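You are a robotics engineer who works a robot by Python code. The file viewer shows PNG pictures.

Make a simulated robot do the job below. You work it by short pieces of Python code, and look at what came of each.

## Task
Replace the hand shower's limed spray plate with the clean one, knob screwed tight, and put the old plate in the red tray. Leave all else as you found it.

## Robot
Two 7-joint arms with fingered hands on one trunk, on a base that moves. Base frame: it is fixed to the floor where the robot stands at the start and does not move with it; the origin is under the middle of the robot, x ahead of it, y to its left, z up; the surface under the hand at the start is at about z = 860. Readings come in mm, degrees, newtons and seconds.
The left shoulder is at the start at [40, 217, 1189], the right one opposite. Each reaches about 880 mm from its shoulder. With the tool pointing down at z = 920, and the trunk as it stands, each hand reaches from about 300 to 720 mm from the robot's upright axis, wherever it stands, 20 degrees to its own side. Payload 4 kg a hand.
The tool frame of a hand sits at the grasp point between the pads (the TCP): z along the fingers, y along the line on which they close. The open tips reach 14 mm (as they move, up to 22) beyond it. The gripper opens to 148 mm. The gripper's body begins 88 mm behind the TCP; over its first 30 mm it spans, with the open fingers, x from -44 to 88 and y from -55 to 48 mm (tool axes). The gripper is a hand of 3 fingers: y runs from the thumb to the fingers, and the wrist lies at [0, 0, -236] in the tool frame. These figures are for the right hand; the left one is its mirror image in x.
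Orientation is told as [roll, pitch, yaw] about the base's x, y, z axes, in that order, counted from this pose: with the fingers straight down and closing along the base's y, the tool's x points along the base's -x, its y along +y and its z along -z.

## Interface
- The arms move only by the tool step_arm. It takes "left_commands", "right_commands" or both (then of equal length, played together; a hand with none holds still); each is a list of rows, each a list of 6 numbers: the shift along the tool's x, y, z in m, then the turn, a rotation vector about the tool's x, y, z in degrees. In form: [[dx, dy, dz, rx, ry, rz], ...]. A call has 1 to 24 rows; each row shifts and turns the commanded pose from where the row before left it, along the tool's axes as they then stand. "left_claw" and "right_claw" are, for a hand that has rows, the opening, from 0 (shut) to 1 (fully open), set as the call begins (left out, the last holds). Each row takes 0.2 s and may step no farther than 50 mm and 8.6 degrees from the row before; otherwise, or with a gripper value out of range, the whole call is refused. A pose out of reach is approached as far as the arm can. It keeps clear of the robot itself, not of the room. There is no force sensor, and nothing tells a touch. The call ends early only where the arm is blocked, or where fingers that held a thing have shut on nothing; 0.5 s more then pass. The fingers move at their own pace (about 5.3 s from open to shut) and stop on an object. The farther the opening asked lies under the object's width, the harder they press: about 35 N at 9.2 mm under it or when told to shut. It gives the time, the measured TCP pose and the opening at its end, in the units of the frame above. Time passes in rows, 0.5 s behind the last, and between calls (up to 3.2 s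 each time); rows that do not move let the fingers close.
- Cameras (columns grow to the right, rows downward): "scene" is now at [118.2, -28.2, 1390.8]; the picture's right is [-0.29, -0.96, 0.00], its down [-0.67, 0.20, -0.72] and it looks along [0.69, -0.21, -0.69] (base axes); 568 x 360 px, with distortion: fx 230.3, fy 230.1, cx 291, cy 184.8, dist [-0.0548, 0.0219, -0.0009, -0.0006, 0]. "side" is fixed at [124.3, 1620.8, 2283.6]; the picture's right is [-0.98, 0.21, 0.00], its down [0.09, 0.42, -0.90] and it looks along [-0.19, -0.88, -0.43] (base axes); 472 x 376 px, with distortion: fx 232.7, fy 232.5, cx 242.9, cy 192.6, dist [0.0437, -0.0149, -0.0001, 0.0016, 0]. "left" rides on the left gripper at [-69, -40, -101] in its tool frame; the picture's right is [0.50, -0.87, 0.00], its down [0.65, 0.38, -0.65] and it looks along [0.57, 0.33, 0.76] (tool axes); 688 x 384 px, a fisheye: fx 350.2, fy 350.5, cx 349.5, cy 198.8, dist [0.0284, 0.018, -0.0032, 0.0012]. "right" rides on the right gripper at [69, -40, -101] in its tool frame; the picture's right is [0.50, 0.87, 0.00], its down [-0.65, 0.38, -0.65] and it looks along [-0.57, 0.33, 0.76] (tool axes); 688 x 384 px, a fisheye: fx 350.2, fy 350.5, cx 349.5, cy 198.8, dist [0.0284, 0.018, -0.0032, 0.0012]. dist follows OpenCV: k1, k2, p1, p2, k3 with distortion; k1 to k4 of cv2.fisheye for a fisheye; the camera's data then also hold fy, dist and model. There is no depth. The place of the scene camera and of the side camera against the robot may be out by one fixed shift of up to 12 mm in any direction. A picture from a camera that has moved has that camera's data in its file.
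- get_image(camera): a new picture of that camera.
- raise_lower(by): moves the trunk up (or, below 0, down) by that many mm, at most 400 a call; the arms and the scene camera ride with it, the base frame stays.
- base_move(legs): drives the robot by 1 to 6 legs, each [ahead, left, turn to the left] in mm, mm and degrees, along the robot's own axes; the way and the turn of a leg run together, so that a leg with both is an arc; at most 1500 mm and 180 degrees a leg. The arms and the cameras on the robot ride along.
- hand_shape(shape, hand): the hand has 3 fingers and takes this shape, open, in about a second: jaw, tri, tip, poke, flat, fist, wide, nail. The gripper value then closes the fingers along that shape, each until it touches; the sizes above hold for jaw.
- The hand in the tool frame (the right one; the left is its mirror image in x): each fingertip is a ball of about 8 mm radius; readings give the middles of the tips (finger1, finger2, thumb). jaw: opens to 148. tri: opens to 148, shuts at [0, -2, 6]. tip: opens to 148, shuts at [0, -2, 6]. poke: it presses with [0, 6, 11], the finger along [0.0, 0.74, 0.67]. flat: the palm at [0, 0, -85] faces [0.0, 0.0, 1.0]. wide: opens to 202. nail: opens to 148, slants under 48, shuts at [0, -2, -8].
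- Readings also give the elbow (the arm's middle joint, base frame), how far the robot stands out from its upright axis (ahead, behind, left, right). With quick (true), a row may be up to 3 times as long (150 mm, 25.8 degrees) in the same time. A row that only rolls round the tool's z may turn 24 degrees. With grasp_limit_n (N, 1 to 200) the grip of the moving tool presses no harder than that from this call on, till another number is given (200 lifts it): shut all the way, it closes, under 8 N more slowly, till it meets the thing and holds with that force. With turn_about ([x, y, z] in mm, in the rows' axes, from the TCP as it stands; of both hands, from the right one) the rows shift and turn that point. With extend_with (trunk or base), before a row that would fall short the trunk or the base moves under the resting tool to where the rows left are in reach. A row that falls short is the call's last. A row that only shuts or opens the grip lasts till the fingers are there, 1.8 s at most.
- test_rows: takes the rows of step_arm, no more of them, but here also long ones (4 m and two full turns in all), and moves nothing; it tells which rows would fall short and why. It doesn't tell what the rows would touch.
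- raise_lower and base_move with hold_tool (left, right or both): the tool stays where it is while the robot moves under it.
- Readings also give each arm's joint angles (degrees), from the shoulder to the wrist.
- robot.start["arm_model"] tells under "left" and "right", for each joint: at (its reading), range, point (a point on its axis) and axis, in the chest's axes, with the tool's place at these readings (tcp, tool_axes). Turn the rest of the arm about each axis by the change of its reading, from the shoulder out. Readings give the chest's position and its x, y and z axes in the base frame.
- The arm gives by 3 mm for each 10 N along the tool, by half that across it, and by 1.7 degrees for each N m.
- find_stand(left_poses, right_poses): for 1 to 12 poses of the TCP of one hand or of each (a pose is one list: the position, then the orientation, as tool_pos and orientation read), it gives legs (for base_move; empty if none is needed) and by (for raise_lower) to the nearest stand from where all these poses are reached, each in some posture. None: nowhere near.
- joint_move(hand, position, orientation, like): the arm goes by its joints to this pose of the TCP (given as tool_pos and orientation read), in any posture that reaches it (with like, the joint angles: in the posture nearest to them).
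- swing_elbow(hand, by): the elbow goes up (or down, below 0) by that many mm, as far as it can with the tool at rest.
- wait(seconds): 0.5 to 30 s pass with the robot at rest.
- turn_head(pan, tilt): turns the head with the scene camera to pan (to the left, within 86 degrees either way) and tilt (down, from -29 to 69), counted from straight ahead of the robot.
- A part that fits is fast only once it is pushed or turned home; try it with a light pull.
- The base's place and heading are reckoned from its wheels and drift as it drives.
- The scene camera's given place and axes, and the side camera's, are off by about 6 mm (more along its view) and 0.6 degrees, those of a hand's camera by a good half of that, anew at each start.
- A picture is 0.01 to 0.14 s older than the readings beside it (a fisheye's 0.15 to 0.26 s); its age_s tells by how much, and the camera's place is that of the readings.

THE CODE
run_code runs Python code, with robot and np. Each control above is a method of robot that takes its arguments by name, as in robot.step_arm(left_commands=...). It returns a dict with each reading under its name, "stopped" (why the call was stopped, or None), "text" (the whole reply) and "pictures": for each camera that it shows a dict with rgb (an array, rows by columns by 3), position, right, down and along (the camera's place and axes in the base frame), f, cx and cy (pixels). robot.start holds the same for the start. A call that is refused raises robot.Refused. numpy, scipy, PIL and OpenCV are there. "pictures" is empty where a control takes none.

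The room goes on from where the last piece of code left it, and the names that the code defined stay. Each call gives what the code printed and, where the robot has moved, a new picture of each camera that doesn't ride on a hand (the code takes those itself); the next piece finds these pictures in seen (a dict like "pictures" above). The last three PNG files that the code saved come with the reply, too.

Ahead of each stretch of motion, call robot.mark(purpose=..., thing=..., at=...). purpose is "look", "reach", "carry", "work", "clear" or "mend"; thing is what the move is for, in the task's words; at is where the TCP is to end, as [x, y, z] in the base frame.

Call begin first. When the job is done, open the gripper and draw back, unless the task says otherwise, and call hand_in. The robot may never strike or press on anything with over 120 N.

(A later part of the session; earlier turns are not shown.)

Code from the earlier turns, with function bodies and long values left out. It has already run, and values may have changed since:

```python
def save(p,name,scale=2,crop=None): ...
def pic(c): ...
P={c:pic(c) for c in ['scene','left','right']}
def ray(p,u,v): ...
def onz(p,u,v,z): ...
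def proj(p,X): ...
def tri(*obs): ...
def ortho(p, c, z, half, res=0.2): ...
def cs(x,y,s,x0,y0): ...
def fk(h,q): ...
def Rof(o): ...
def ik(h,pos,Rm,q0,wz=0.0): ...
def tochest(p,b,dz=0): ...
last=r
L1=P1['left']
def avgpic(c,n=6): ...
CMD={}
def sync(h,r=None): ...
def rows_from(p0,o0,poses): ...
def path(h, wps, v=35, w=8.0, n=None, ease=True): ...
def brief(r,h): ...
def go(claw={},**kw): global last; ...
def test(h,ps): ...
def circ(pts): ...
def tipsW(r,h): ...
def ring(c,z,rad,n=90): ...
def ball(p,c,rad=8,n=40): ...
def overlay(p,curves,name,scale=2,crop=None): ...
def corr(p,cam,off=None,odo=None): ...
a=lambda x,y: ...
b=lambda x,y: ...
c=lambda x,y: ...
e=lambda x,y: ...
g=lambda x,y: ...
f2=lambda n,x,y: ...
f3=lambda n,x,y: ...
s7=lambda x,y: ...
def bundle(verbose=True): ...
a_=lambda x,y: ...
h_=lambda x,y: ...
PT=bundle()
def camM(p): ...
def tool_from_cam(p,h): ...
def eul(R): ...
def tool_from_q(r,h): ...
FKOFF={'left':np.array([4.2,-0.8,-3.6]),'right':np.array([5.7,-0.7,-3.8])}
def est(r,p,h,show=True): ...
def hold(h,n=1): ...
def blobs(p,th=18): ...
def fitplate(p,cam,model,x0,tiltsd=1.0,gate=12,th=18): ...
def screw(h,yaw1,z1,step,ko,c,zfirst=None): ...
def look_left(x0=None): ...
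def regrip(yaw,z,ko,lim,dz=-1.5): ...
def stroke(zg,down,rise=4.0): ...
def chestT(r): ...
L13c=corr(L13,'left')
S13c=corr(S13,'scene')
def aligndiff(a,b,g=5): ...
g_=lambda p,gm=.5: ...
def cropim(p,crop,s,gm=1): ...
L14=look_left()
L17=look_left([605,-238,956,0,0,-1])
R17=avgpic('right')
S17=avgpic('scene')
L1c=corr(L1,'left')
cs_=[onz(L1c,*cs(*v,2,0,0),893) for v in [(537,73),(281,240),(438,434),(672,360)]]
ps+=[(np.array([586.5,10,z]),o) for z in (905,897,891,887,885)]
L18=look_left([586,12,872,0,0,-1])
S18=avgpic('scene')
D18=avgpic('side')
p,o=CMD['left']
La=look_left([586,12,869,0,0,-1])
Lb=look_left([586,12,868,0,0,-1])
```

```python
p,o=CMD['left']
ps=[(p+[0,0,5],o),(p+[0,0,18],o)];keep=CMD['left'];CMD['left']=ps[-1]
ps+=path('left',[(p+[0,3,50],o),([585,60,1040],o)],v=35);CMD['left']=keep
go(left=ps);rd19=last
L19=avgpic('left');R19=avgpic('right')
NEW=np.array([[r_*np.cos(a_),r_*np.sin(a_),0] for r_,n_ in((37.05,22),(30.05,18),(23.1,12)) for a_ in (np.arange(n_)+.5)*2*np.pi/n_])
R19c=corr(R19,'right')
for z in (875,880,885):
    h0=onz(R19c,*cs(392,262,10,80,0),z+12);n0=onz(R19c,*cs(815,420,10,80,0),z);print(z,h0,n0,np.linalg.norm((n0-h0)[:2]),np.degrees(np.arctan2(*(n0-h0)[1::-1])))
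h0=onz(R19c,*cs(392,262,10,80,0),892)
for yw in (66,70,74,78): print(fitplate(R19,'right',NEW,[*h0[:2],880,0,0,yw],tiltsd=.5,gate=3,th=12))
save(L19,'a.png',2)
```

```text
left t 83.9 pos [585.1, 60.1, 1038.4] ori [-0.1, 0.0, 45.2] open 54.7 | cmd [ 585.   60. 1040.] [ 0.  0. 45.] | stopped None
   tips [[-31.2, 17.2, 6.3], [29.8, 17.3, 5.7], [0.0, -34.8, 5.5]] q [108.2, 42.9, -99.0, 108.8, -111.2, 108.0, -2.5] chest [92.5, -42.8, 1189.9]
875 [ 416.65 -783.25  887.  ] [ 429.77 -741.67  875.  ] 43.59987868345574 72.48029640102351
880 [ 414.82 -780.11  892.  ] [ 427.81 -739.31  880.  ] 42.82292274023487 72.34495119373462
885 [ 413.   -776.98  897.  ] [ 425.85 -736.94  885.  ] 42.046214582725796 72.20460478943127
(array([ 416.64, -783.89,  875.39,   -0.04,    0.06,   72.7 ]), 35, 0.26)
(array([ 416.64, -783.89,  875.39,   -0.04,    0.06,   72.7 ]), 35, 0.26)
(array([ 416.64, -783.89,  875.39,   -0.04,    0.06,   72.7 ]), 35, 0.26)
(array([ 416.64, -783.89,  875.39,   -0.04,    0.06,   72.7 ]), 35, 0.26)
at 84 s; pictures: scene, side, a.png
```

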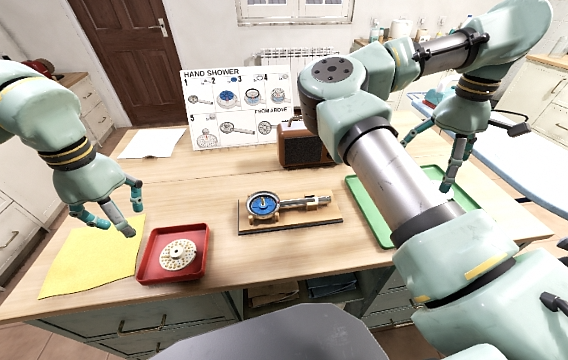

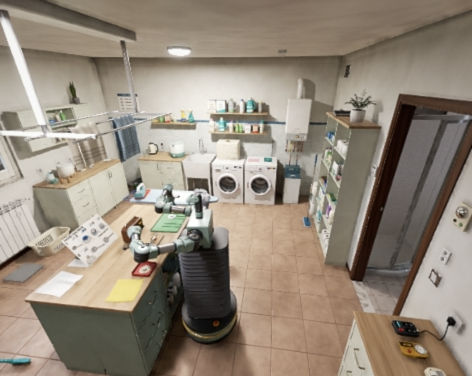

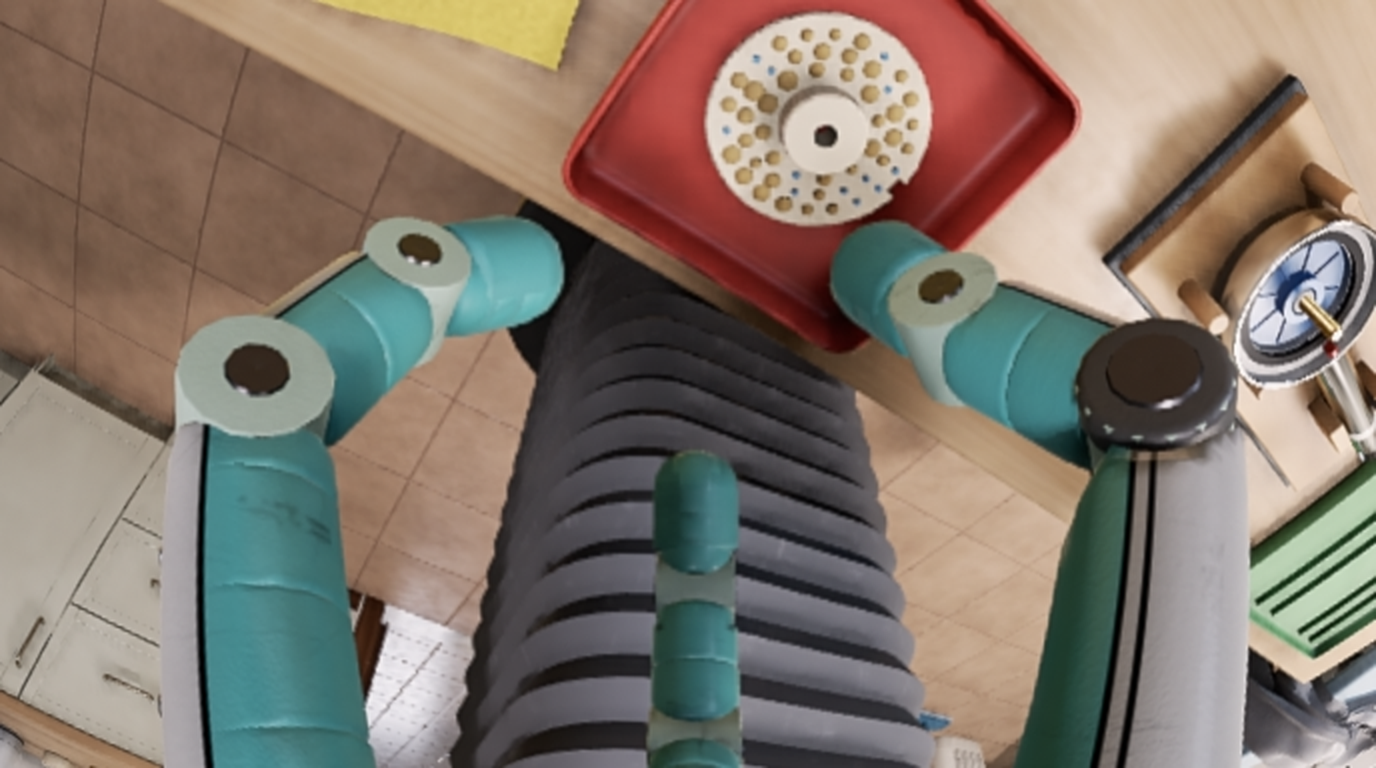

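```python
A,c0=chestT(last);q0=np.array(last['right_joint angles'])
for yaw,seed in ((-95,[95,67,-100,50,-111,97,140]),(-125,[95,67,-100,50,125,-90,50])):
    q,e_=ik('right',A.T@(np.array([417,-780,1000])-c0-FKOFF['right']),A.T@Rof([0,0,yaw]),np.array(seed,float))
    print(yaw,q,round(e_,2))
    if yaw==-95: qA=q
    else: qB=q
    for t in (.2,.4,.6,.8):
        pp,RR,pts=fk('right',q0+(q-q0)*t);print('    ',(A@pp+c0).round(),'z-axis',A@RR[:,2],'elbow',(A@pts[3]+c0).round())
robot.mark(purpose="reach",thing="clean spray plate",at=[417,-784,892])
try:
    r=robot.joint_move(hand='right',position=[417,-780,1000],orientation=[0,0,-95],like=[float(v) for v in qA]);last=r;print(r['text'])
except robot.Refused as ex: print('refused',ex)
```

```text
-95 [ 105.31   64.26 -109.     45.72 -117.62  110.85  117.37] 0.0
     [ 181. -595. 1328.] z-axis [-0.65 -0.2  -0.73] elbow [ 412. -383. 1287.]
     [ 158. -407. 1523.] z-axis [-0.92  0.33 -0.21] elbow [ 376. -451. 1295.]
     [ 393. -273. 1502.] z-axis [-0.32  0.94 -0.11] elbow [ 330. -512. 1287.]
     [ 590. -448. 1252.] z-axis [ 0.34  0.71 -0.62] elbow [ 270. -566. 1265.]
-125 [ 101.86   64.69 -101.58   45.78  131.69 -113.72   41.05] 0.0
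     [ 223. -742. 1407.] z-axis [-0.49 -0.8  -0.36] elbow [ 413. -385. 1282.]
     [ 282. -604. 1753.] z-axis [-0.39 -0.44  0.81] elbow [ 377. -454. 1287.]
     [ 605. -457. 1704.] z-axis [0.6  0.23 0.77] elbow [ 330. -515. 1278.]
     [ 721. -594. 1305.] z-axis [ 0.92  0.12 -0.38] elbow [ 270. -568. 1255.]
time: 92.5
left_tool_pos: [585.4, 59.6, 1039.1]
left_orientation: [-0.1, -0.1, 45.2]
left_opening: 54.7
left_shape: jaw
left_fingertips: [[-31.2, 17.2, 6.3], [29.8, 17.3, 5.7], [0.0, -34.8, 5.5]]
left_joint angles: [108.2, 42.9, -99.0, 108.7, -111.2, 108.0, -2.6]
left_elbow: [486.3, 323.3, 1272.8]
right_tool_pos: [416.8, -779.5, 1000.5]
right_orientation: [0.2, 0.1, -94.9]
right_opening: 147.8
right_shape: jaw
right_fingertips: [[71.3, 40.9, 5.7], [-71.6, 40.4, 6.4], [-0.5, -82.1, 5.9]]
right_joint angles: [104.8, 64.7, -106.9, 47.1, -119.3, 111.5, 118.1]
right_elbow: [188.6, -613.2, 1226.0]
trunk travel left (down, up): [-359.0, 147.0]
robot x, y, heading: [87.7, -39.6, -12.1]
stands out: [564.0, 276.0, 511.0, 730.0]
chest position: [89.8, -44.5, 1188.6]
chest axes: [[0.9778, -0.2097, -0.0041], [0.2097, 0.9778, 0.0013], [0.0038, -0.0021, 1.0]]
head pan, tilt: [-16.6, 43.7]
at 93 s; pictures: scene, side
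```

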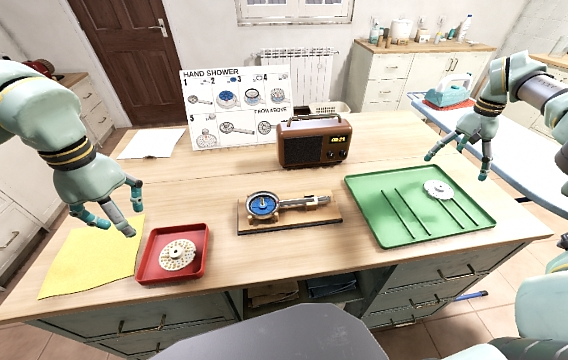

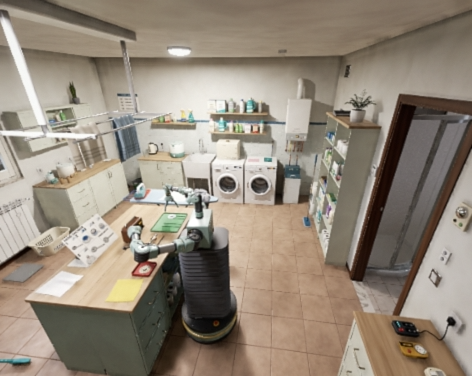

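```python
rd20=last
R20=avgpic('right');S20=avgpic('scene');D20=avgpic('side')
t,R=est(last,R20,'right')
print(fitplate(R20,'right',NEW,[416.6,-783.9,878,0,0,72.7],tiltsd=1,gate=6,th=12))
save(S20,'scene.png',3);save(R20,'right.png');save(g_(S20,.5),'c.png',5,(200,240,568,360))
```

```text
est [ 417.02 -779.64  999.98] [  0.26  -0.03 -94.9 ] | all [ 417.53 -780.8   999.4   416.8  -779.5  1000.5   416.73 -778.61 1000.03]
(array([ 416.92, -782.6 ,  879.94,   -0.14,   -0.47,   72.81]), 51, 0.26)
at 93 s; pictures: scene.png, right.png, c.png
```

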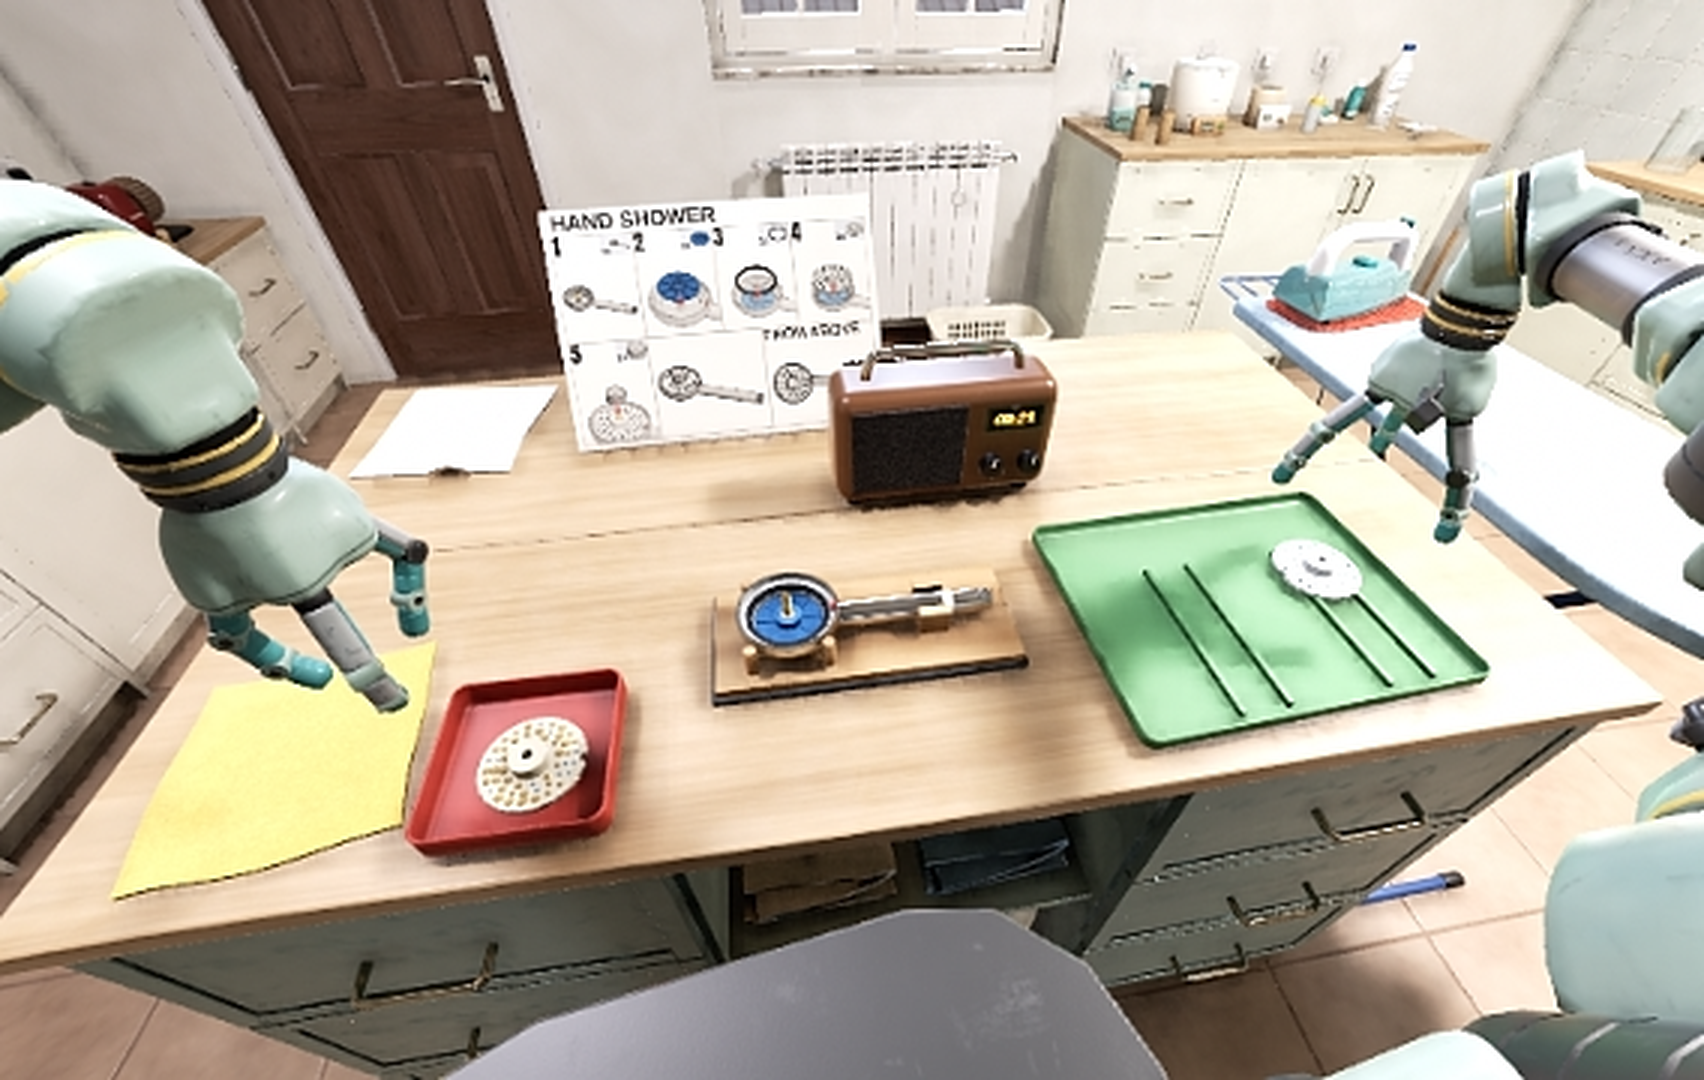

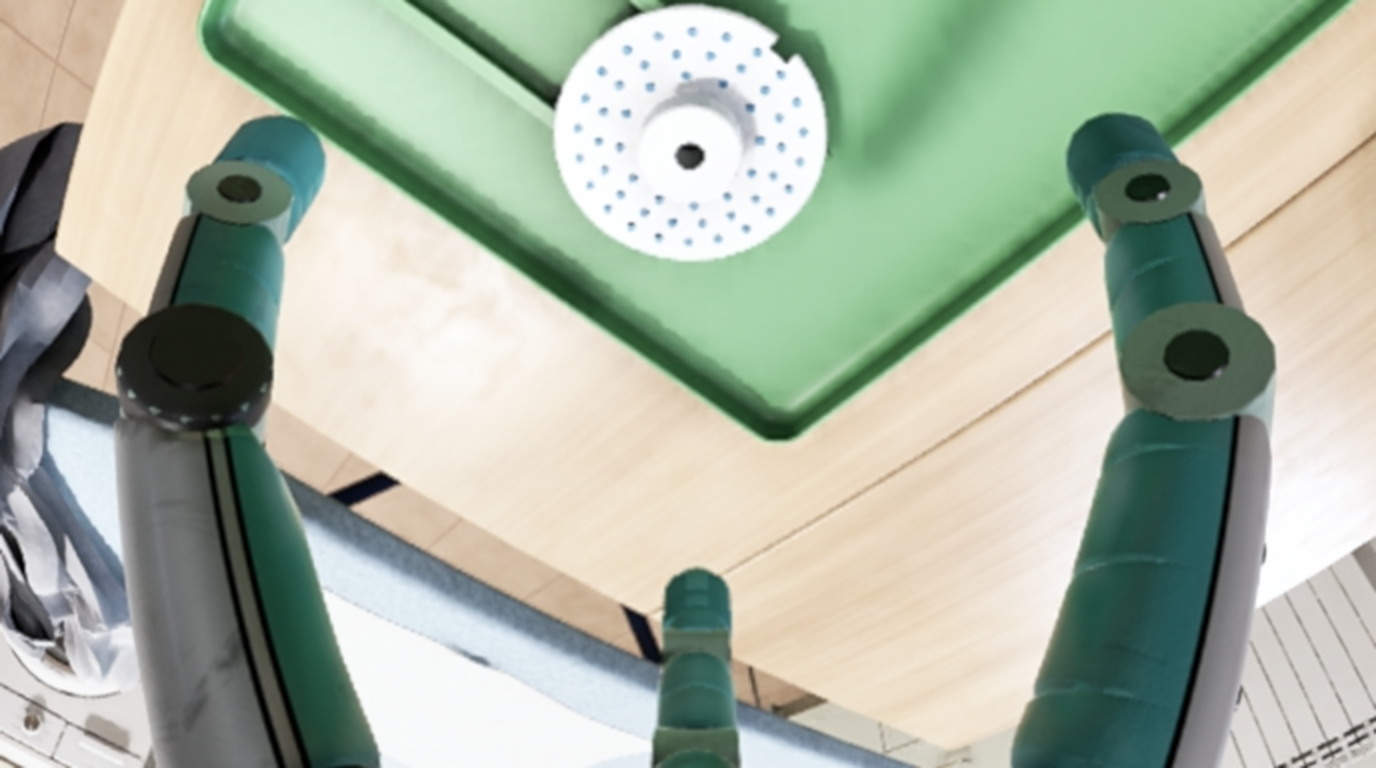

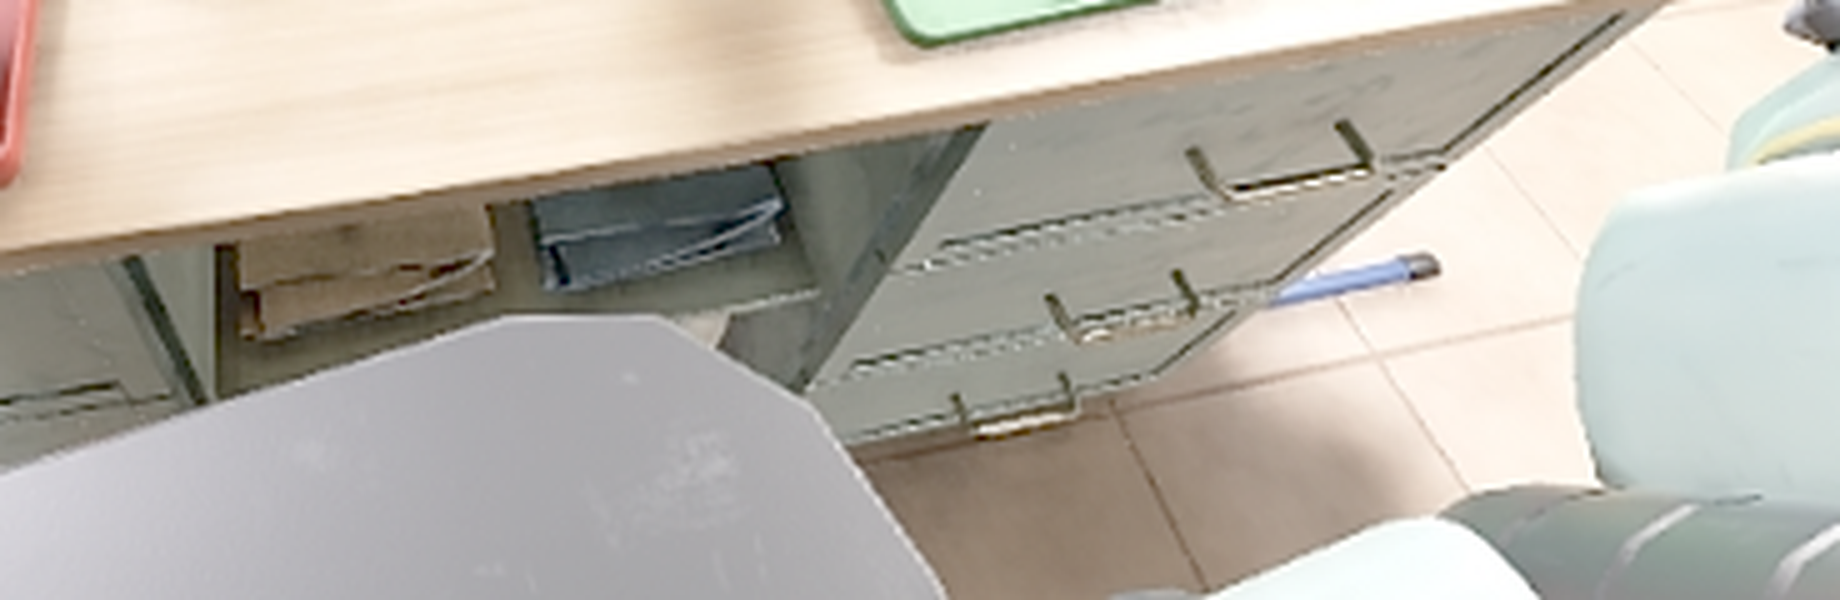

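```python
def look_right(x0,gate=8,tiltsd=1.5):
    p=avgpic('right',4);t,R=est(last,p,'right');tc,Rc=tool_from_cam(p,'right')
    x,n,e_=fitplate(p,'right',NEW,x0,tiltsd=tiltsd,gate=gate,th=12)
    loc=Rc.T@(x[:3]-tc);print('   plate',x,n,e_,'in tool',loc,'world',t+R@loc)
    return p,x,loc
CMD['right']=(t,eul(R))
o=np.array([0,0,-100.])
ps=path('right',[([416.5,-781.6,897],o)],v=6.5)
go(right=ps,claw={'right':0.36});rd21=last
R21,x21,loc21=look_right([416.9,-782.3,880,0,0,72.8])
save(R21,'a.png',4,(200,30,500,300))
```

```text
right t 96.3 pos [416.7, -780.8, 898.0] ori [-0.4, 0.2, -100.1] open 51.9 | cmd [ 416.5 -781.6  897. ] [   0.    0. -100.] | stopped None
   tips [[30.8, 16.9, 6.3], [-29.6, 16.7, 6.7], [0.6, -33.2, 6.2]] q [88.1, 64.2, -100.6, 45.3, -111.3, 97.0, 129.0] chest [90.0, -44.6, 1188.6]
   est [ 416.8  -780.69  897.2 ] [  -0.33    0.13 -100.13] | all [ 416.65 -781.44  896.19  416.7  -780.8   898.    417.06 -779.83  897.42]
   plate [ 416.69 -782.75  876.34   -0.32   -0.08   72.55] 33 0.37 in tool [-1.3   0.44 19.85] world [ 416.9  -781.99  877.35]
at 96 s; pictures: scene, side, a.png
```

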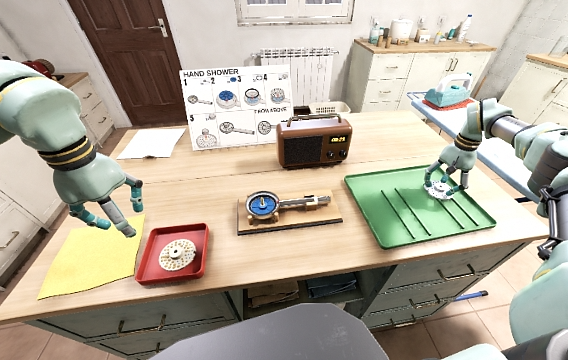

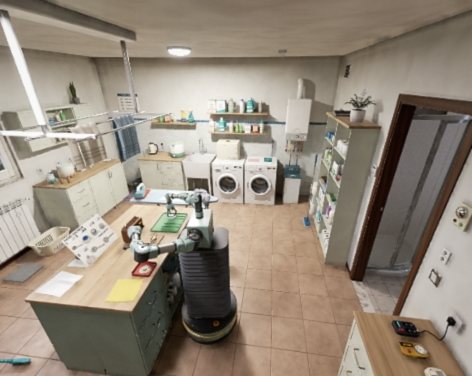

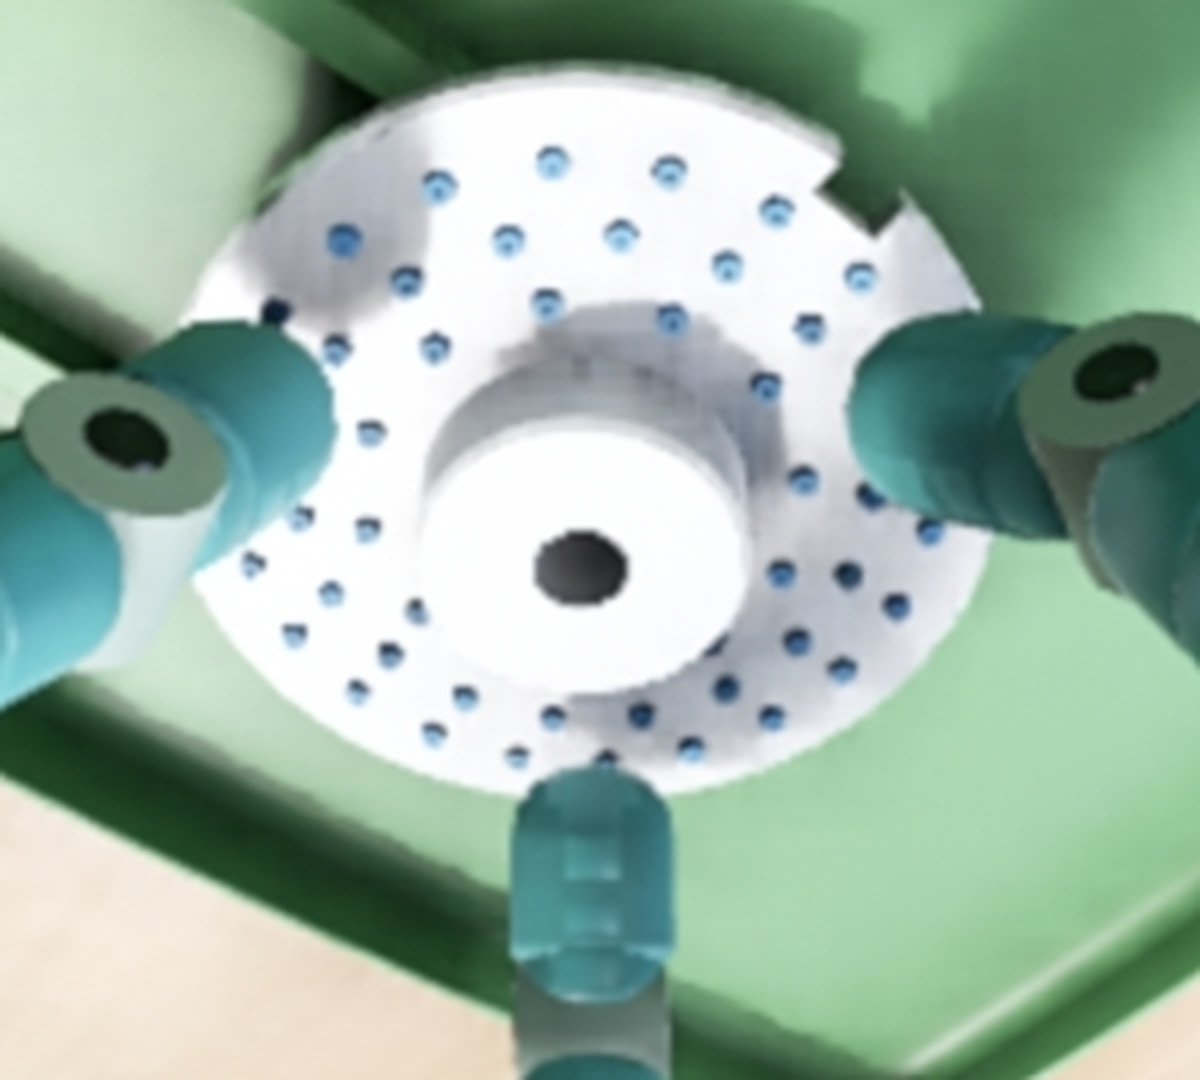

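```python
p,o=CMD['right'];tgt=p+Rof(o)@np.array([-1.2,0.2,5.6])
go(right=[((p+tgt)/2,o),(tgt,o)])
R22a,x_,l_=look_right([416.7,-782.7,877,0,0,72.6])
go(right=hold('right',1),claw={'right':0.0},grasp_limit_n=6)
R22,x_,l_=look_right([416.7,-782.7,878,0,0,72.6])
robot.mark(purpose="carry",thing="clean spray plate",at=[606,-239,927])
p,o=CMD['right']
go(right=[(p+[0,0,z],o) for z in (3,9,17,25)])
R23,x23,loc23=look_right([*x_[:2],x_[2]+25,0,0,x_[5]]);rd23=last
save(R22,'a.png',4,(200,30,500,300));save(R23,'b.png',4,(200,30,500,300))
```

```text
right t 97.3 pos [416.8, -783.3, 893.9] ori [-0.3, 0.1, -100.2] open 51.9 | cmd [ 416.49 -782.82  891.4 ] [   0.    0. -100.] | stopped None
   tips [[30.8, 16.9, 6.3], [-29.6, 16.7, 6.7], [0.6, -33.2, 6.2]] q [87.1, 63.6, -100.2, 43.7, -110.6, 96.3, 128.4] chest [89.8, -44.0, 1188.6]
   est [ 417.34 -782.66  892.96] [  -0.2     0.16 -100.2 ] | all [ 417.6  -783.13  892.33  416.8  -783.3   893.9   417.63 -781.53  892.67]
   plate [ 417.16 -783.04  880.14   -0.36   -0.9    72.7 ] 25 0.37 in tool [-0.03 -0.38 12.19] world [ 416.93 -782.57  880.78]
right t 99.0 pos [416.4, -783.7, 893.5] ori [-0.4, 0.2, -100.2] open 27.6 | cmd [ 416.49 -782.82  891.4 ] [   0.    0. -100.] | stopped None
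   tips [[18.3, 11.0, 5.8], [-19.5, 11.9, 6.0], [0.1, -22.6, 5.9]] q [87.1, 63.6, -100.3, 43.6, -110.6, 96.3, 128.3] chest [89.7, -44.2, 1188.6]
   est [ 416.79 -783.19  892.59] [  -0.28    0.17 -100.19] | all [ 417.2  -783.53  892.    416.4  -783.7   893.5   416.78 -782.34  892.28]
   plate [ 416.96 -783.27  880.12   -0.29   -0.01   71.31] 24 0.51 in tool [ 0.18 -0.2  11.88] world [ 416.57 -782.94  880.71]
right t 100.4 pos [417.3, -782.8, 916.5] ori [-0.4, 0.2, -100.2] open 27.7 | cmd [ 416.49 -782.82  916.4 ] [   0.    0. -100.] | stopped None
   tips [[18.3, 11.0, 5.8], [-19.5, 11.9, 6.0], [0.1, -22.6, 5.9]] q [90.9, 64.4, -101.3, 45.2, -113.0, 99.9, 127.6] chest [90.0, -44.5, 1188.6]
   est [ 417.11 -782.52  916.08] [  -0.31    0.18 -100.18] | all [ 417.57 -783.01  915.47  417.3  -782.8   916.5   416.45 -781.76  916.27]
   plate [ 417.58 -782.77  903.45    0.12   -0.84   70.94] 25 0.53 in tool [ 0.19  0.06 12.02] world [ 417.14 -782.3   904.06]
at 100 s; pictures: scene, side, a.png, b.png
```

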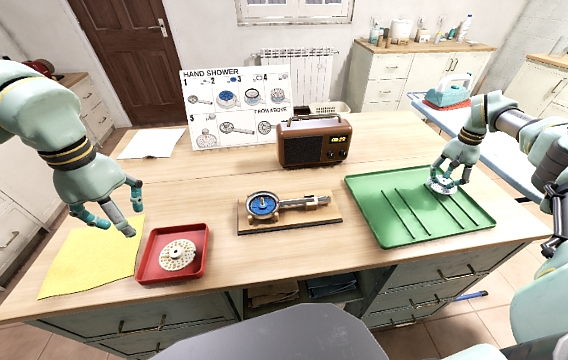

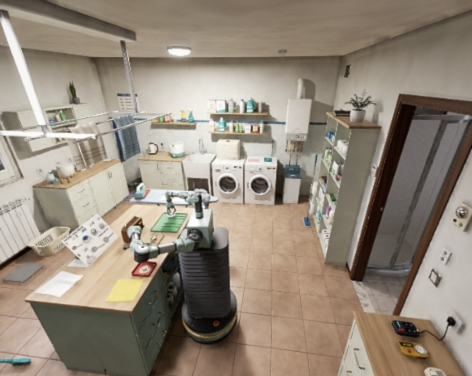

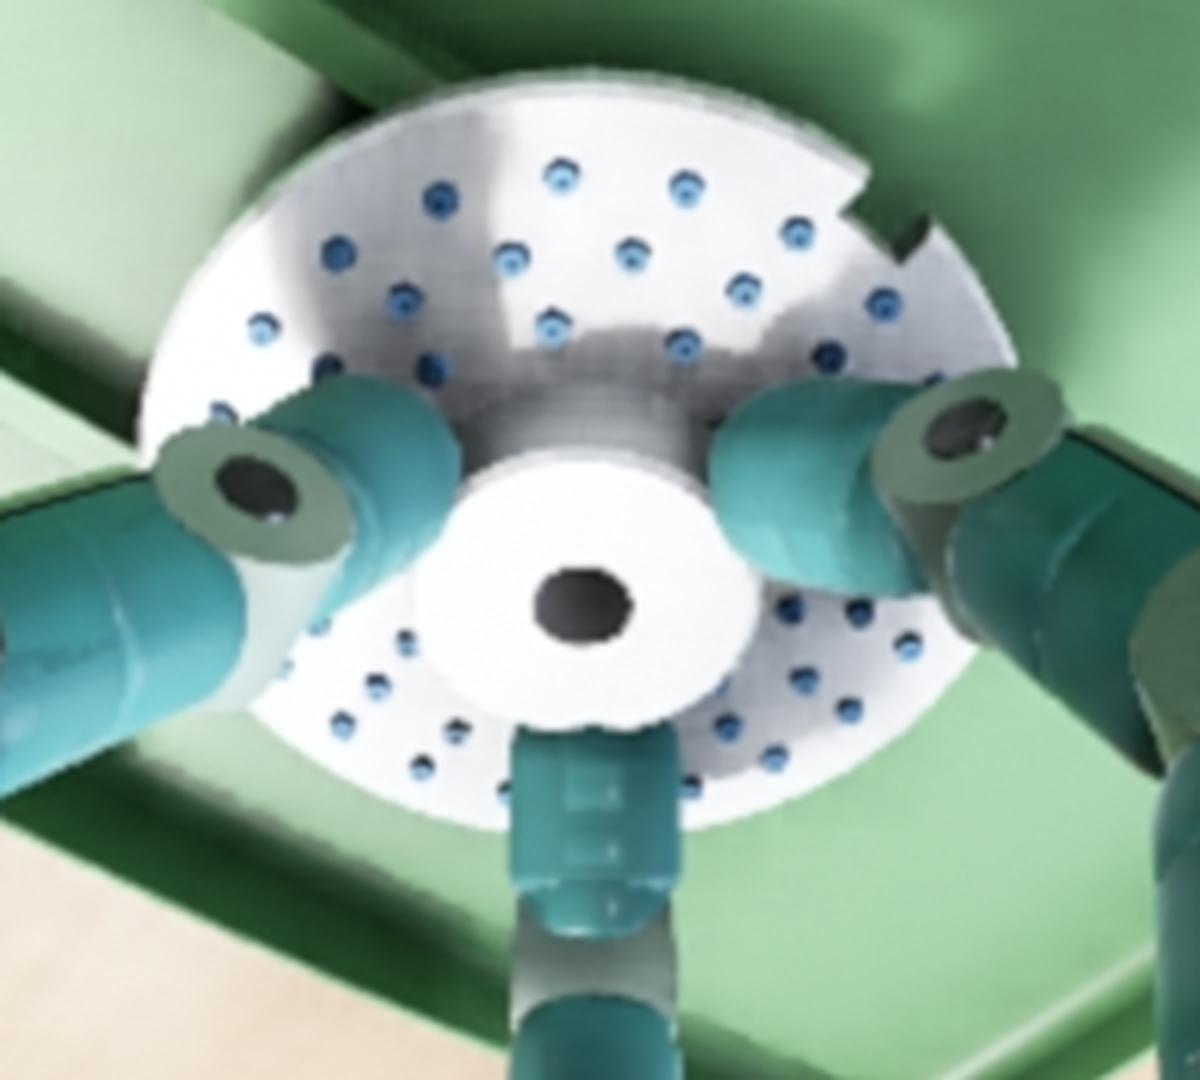

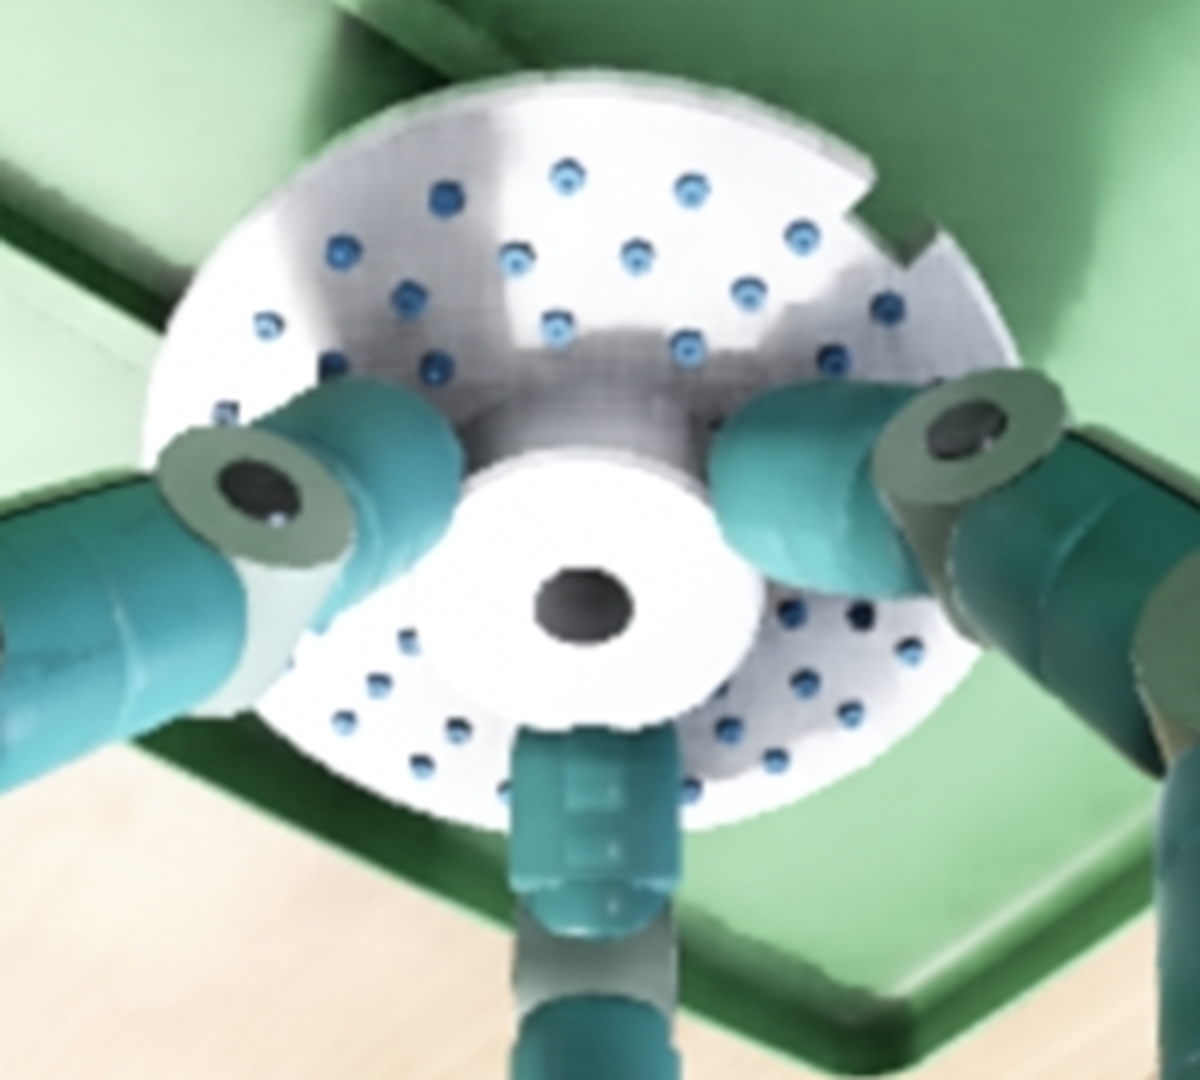

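```python
ps=path('right',[([435,-725,962],[0,0,-80]),([606.0,-238.8,975],[0,0,79.1])],v=35,w=8.3)
test('right',ps)
go(right=ps);rd24=last
R24,x24,loc24=look_right([606,-238.8,963,0,0,-110]);L24=avgpic('left');S24=avgpic('scene')
save(R24,'a.png',5,(200,0,500,280));save(L24,'b.png',8,(560,60,688,260))
```

```text
every row is in reach
right fingertips at the last pose, as now bent (base frame): [[593.0, -255.0, 969.0], [599.0, -219.0, 969.0], [629.0, -244.0, 969.0]]
right t 105.6 pos [608.6, -236.8, 975.6] ori [0.0, -0.3, 78.8] open 27.7 | cmd [ 606.  -238.8  975. ] [ 0.   0.  79.1] | stopped None
   tips [[18.3, 11.0, 5.8], [-20.6, 11.3, 6.1], [0.1, -22.6, 5.9]] q [101.9, 19.4, -104.9, 83.6, -106.8, 96.4, 31.5] chest [92.6, -42.7, 1187.5]
   est [ 608.46 -236.04  975.45] [-0.03 -0.17 78.87] | all [ 608.19 -235.76  975.12  608.6  -236.8   975.6   608.6  -235.58  975.62]
   plate [ 608.11 -235.89  963.19    0.13    1.72 -110.47] 30 0.34 in tool [ 0.17  0.03 11.93] world [ 608.41 -236.17  963.52]
at 106 s; pictures: scene, side, a.png, b.png
```

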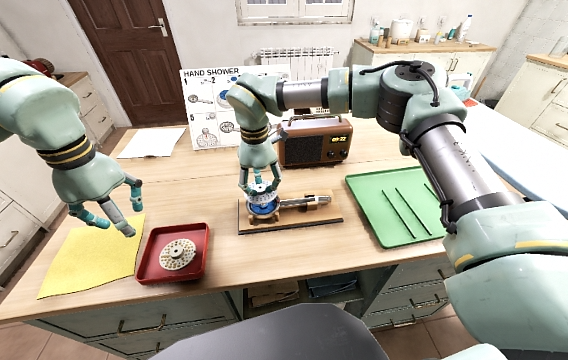

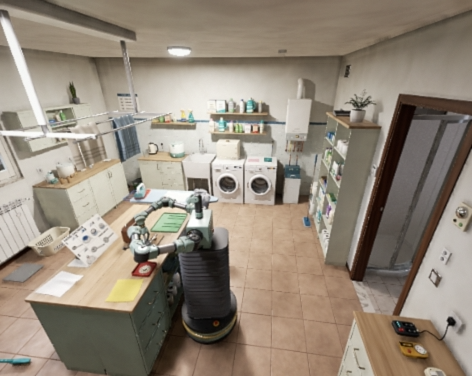

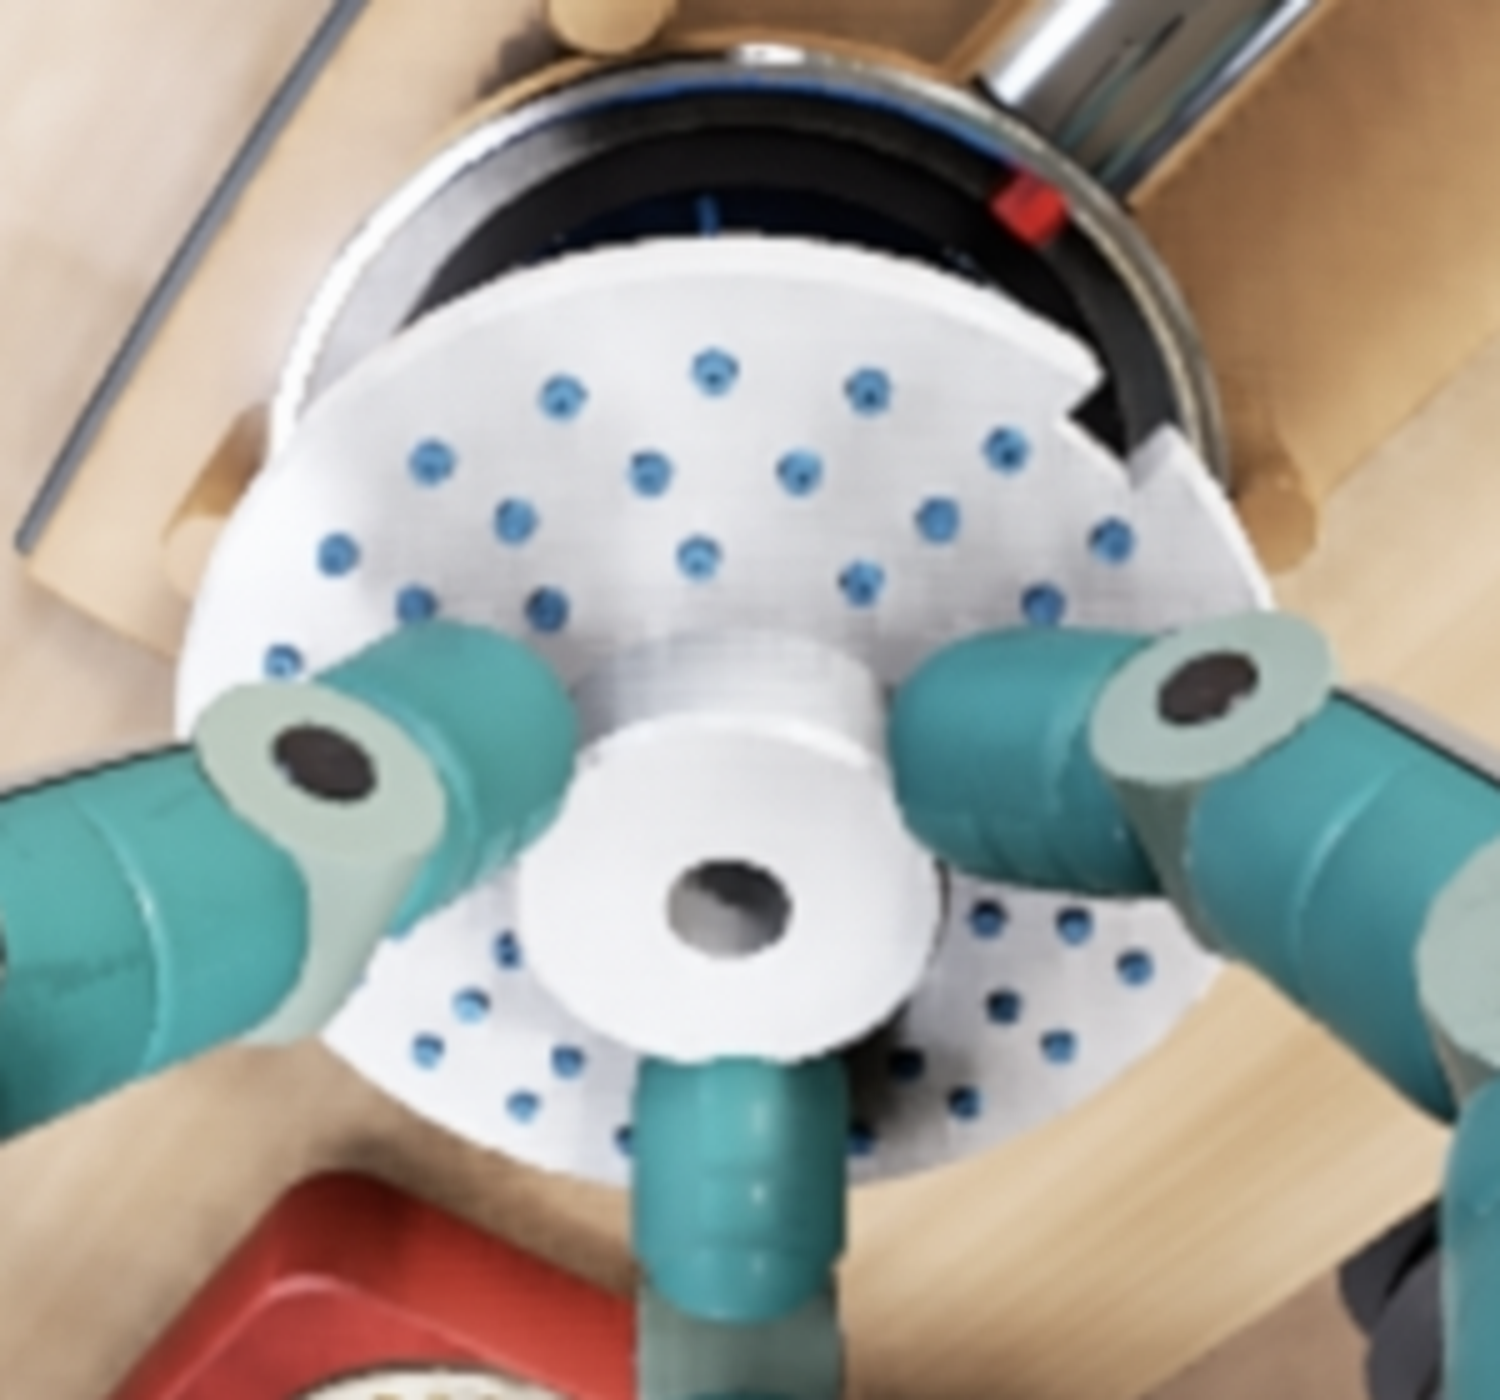

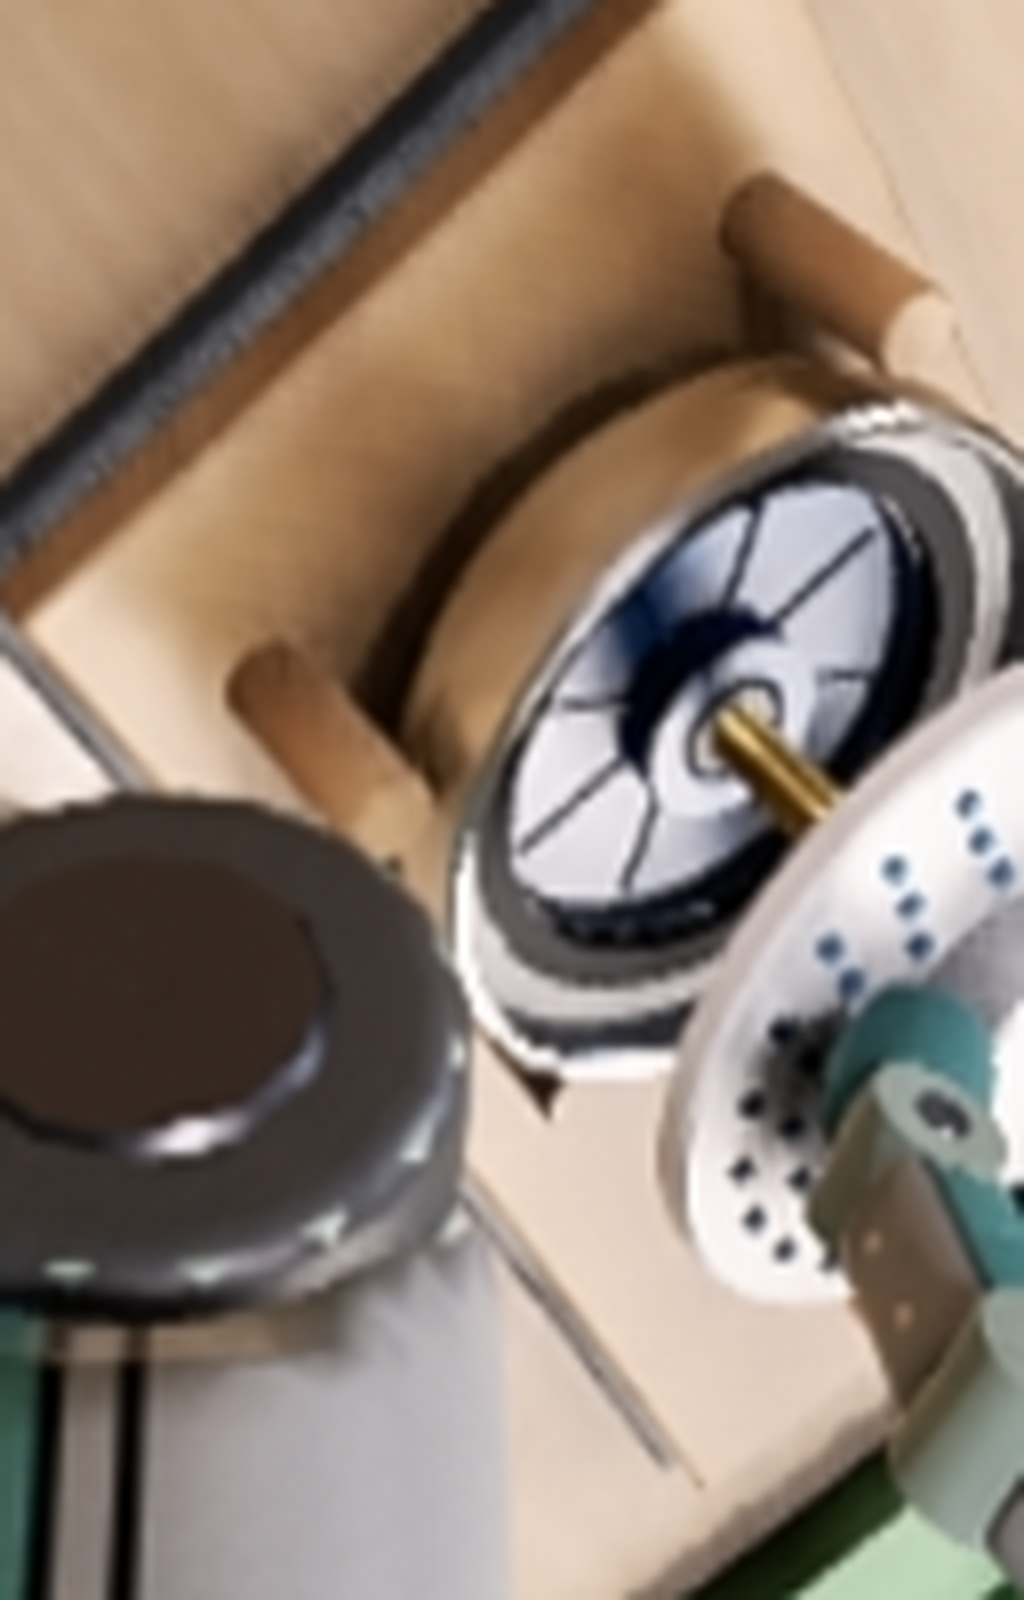

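```python
R24c=corr(R24,'right');L24c=corr(L24,'left');L19c=corr(L19,'left');L17c=corr(L17,'left');L14c=corr(L14,'left')
m=lambda x,y:(R24c,*cs(x,y,5,200,0))
seal=[(395,328),(450,262),(520,203),(600,158),(700,130),(800,128),(900,150),(980,190),(1075,275),(1130,360),(1158,420)]
rim=[(270,440),(292,340),(345,240),(430,157),(540,92),(680,53),(800,50),(920,72),(1020,120),(1120,205),(1190,315),(1225,440)]
for z in (907,909,911): print('seal',z,circ([onz(*m(*p),z) for p in seal]))
for z in (913,915,917): print('rim',z,circ([onz(*m(*p),z) for p in rim]))
for z in (913,915):
    k=[onz(*m(*p),z) for p in [(993,207),(1042,246)]];print('key inner corners',k,np.mean(k,0))
# stud top and key from the left camera
print('stud top',tri((L13c,*cs(570,388,5,100,0)),(L14c,*cs(689,256,2,0,0))))
print('stud top',onz(L13c,*cs(570,388,5,100,0),937),'key',[onz(L13c,*cs(*p,5,100,0),914) for p in [(322,170),(308,200)]])
print('post FR',onz(*m(612,0),911.8),PT['pFR'],'post NR',onz(*m(1272,528),911.8),PT['pNR'])
print('plate by left cam',fitplate(L24,'left',NEW,[608.2,-236,963,0,1,-110.4],tiltsd=.5,gate=4,th=12))
print('stud base by left cam',onz(L24c,*cs(735,728,8,560,60),907),onz(L24c,*cs(735,728,8,560,60),909))
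Cc=circ([onz(*m(*p),909) for p in seal])
cv=[ring(Cc[0],909,Cc[1]),ring(Cc[0],915,48.5),np.array([[*Cc[0],907],[*Cc[0],938]]),ring(x24[:2],x24[2]-.8,44.3)]
overlay(L24c,cv,'a.png',8,(560,60,688,260));overlay(L19c,cv[:3],'b.png',8,(560,60,688,260));overlay(R24c,cv,'c.png',5,(200,0,500,280))
```

```text
seal 907 (array([ 605.34, -234.92]), np.float64(43.09), 0.3)
seal 909 (array([ 605.66, -235.83]), np.float64(42.58), 0.3)
seal 911 (array([ 605.98, -236.74]), np.float64(42.07), 0.29)
rim 913 (array([ 607.18, -237.04]), np.float64(49.65), 0.19)
rim 915 (array([ 607.5 , -237.96]), np.float64(49.04), 0.18)
rim 917 (array([ 607.81, -238.87]), np.float64(48.43), 0.18)
key inner corners [array([ 596.75, -277.28,  913.  ]), array([ 590.92, -275.38,  913.  ])] [ 593.83 -276.33  913.  ]
key inner corners [array([ 597.19, -277.7 ,  915.  ]), array([ 591.43, -275.83,  915.  ])] [ 594.31 -276.76  915.  ]
stud top (array([ 605.33, -238.55,  934.2 ]), [0.4, 0.4])
stud top [ 604.04 -238.01  937.  ] key [array([ 590.97, -276.41,  914.  ]), array([ 594.67, -278.29,  914.  ])]
post FR [ 636.01 -284.14  911.8 ] [ 634.4  -284.94  911.86] post NR [ 555.52 -256.13  911.8 ] [ 554.9  -255.68  911.3 ]
plate by left cam (array([ 602.26, -234.53,  964.04,   -0.02,    0.93, -121.26]), 3, 0.65)
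stud base by left cam [ 606.76 -242.03  907.  ] [ 607.21 -239.2   909.  ]
at 106 s; pictures: a.png, b.png, c.png
```

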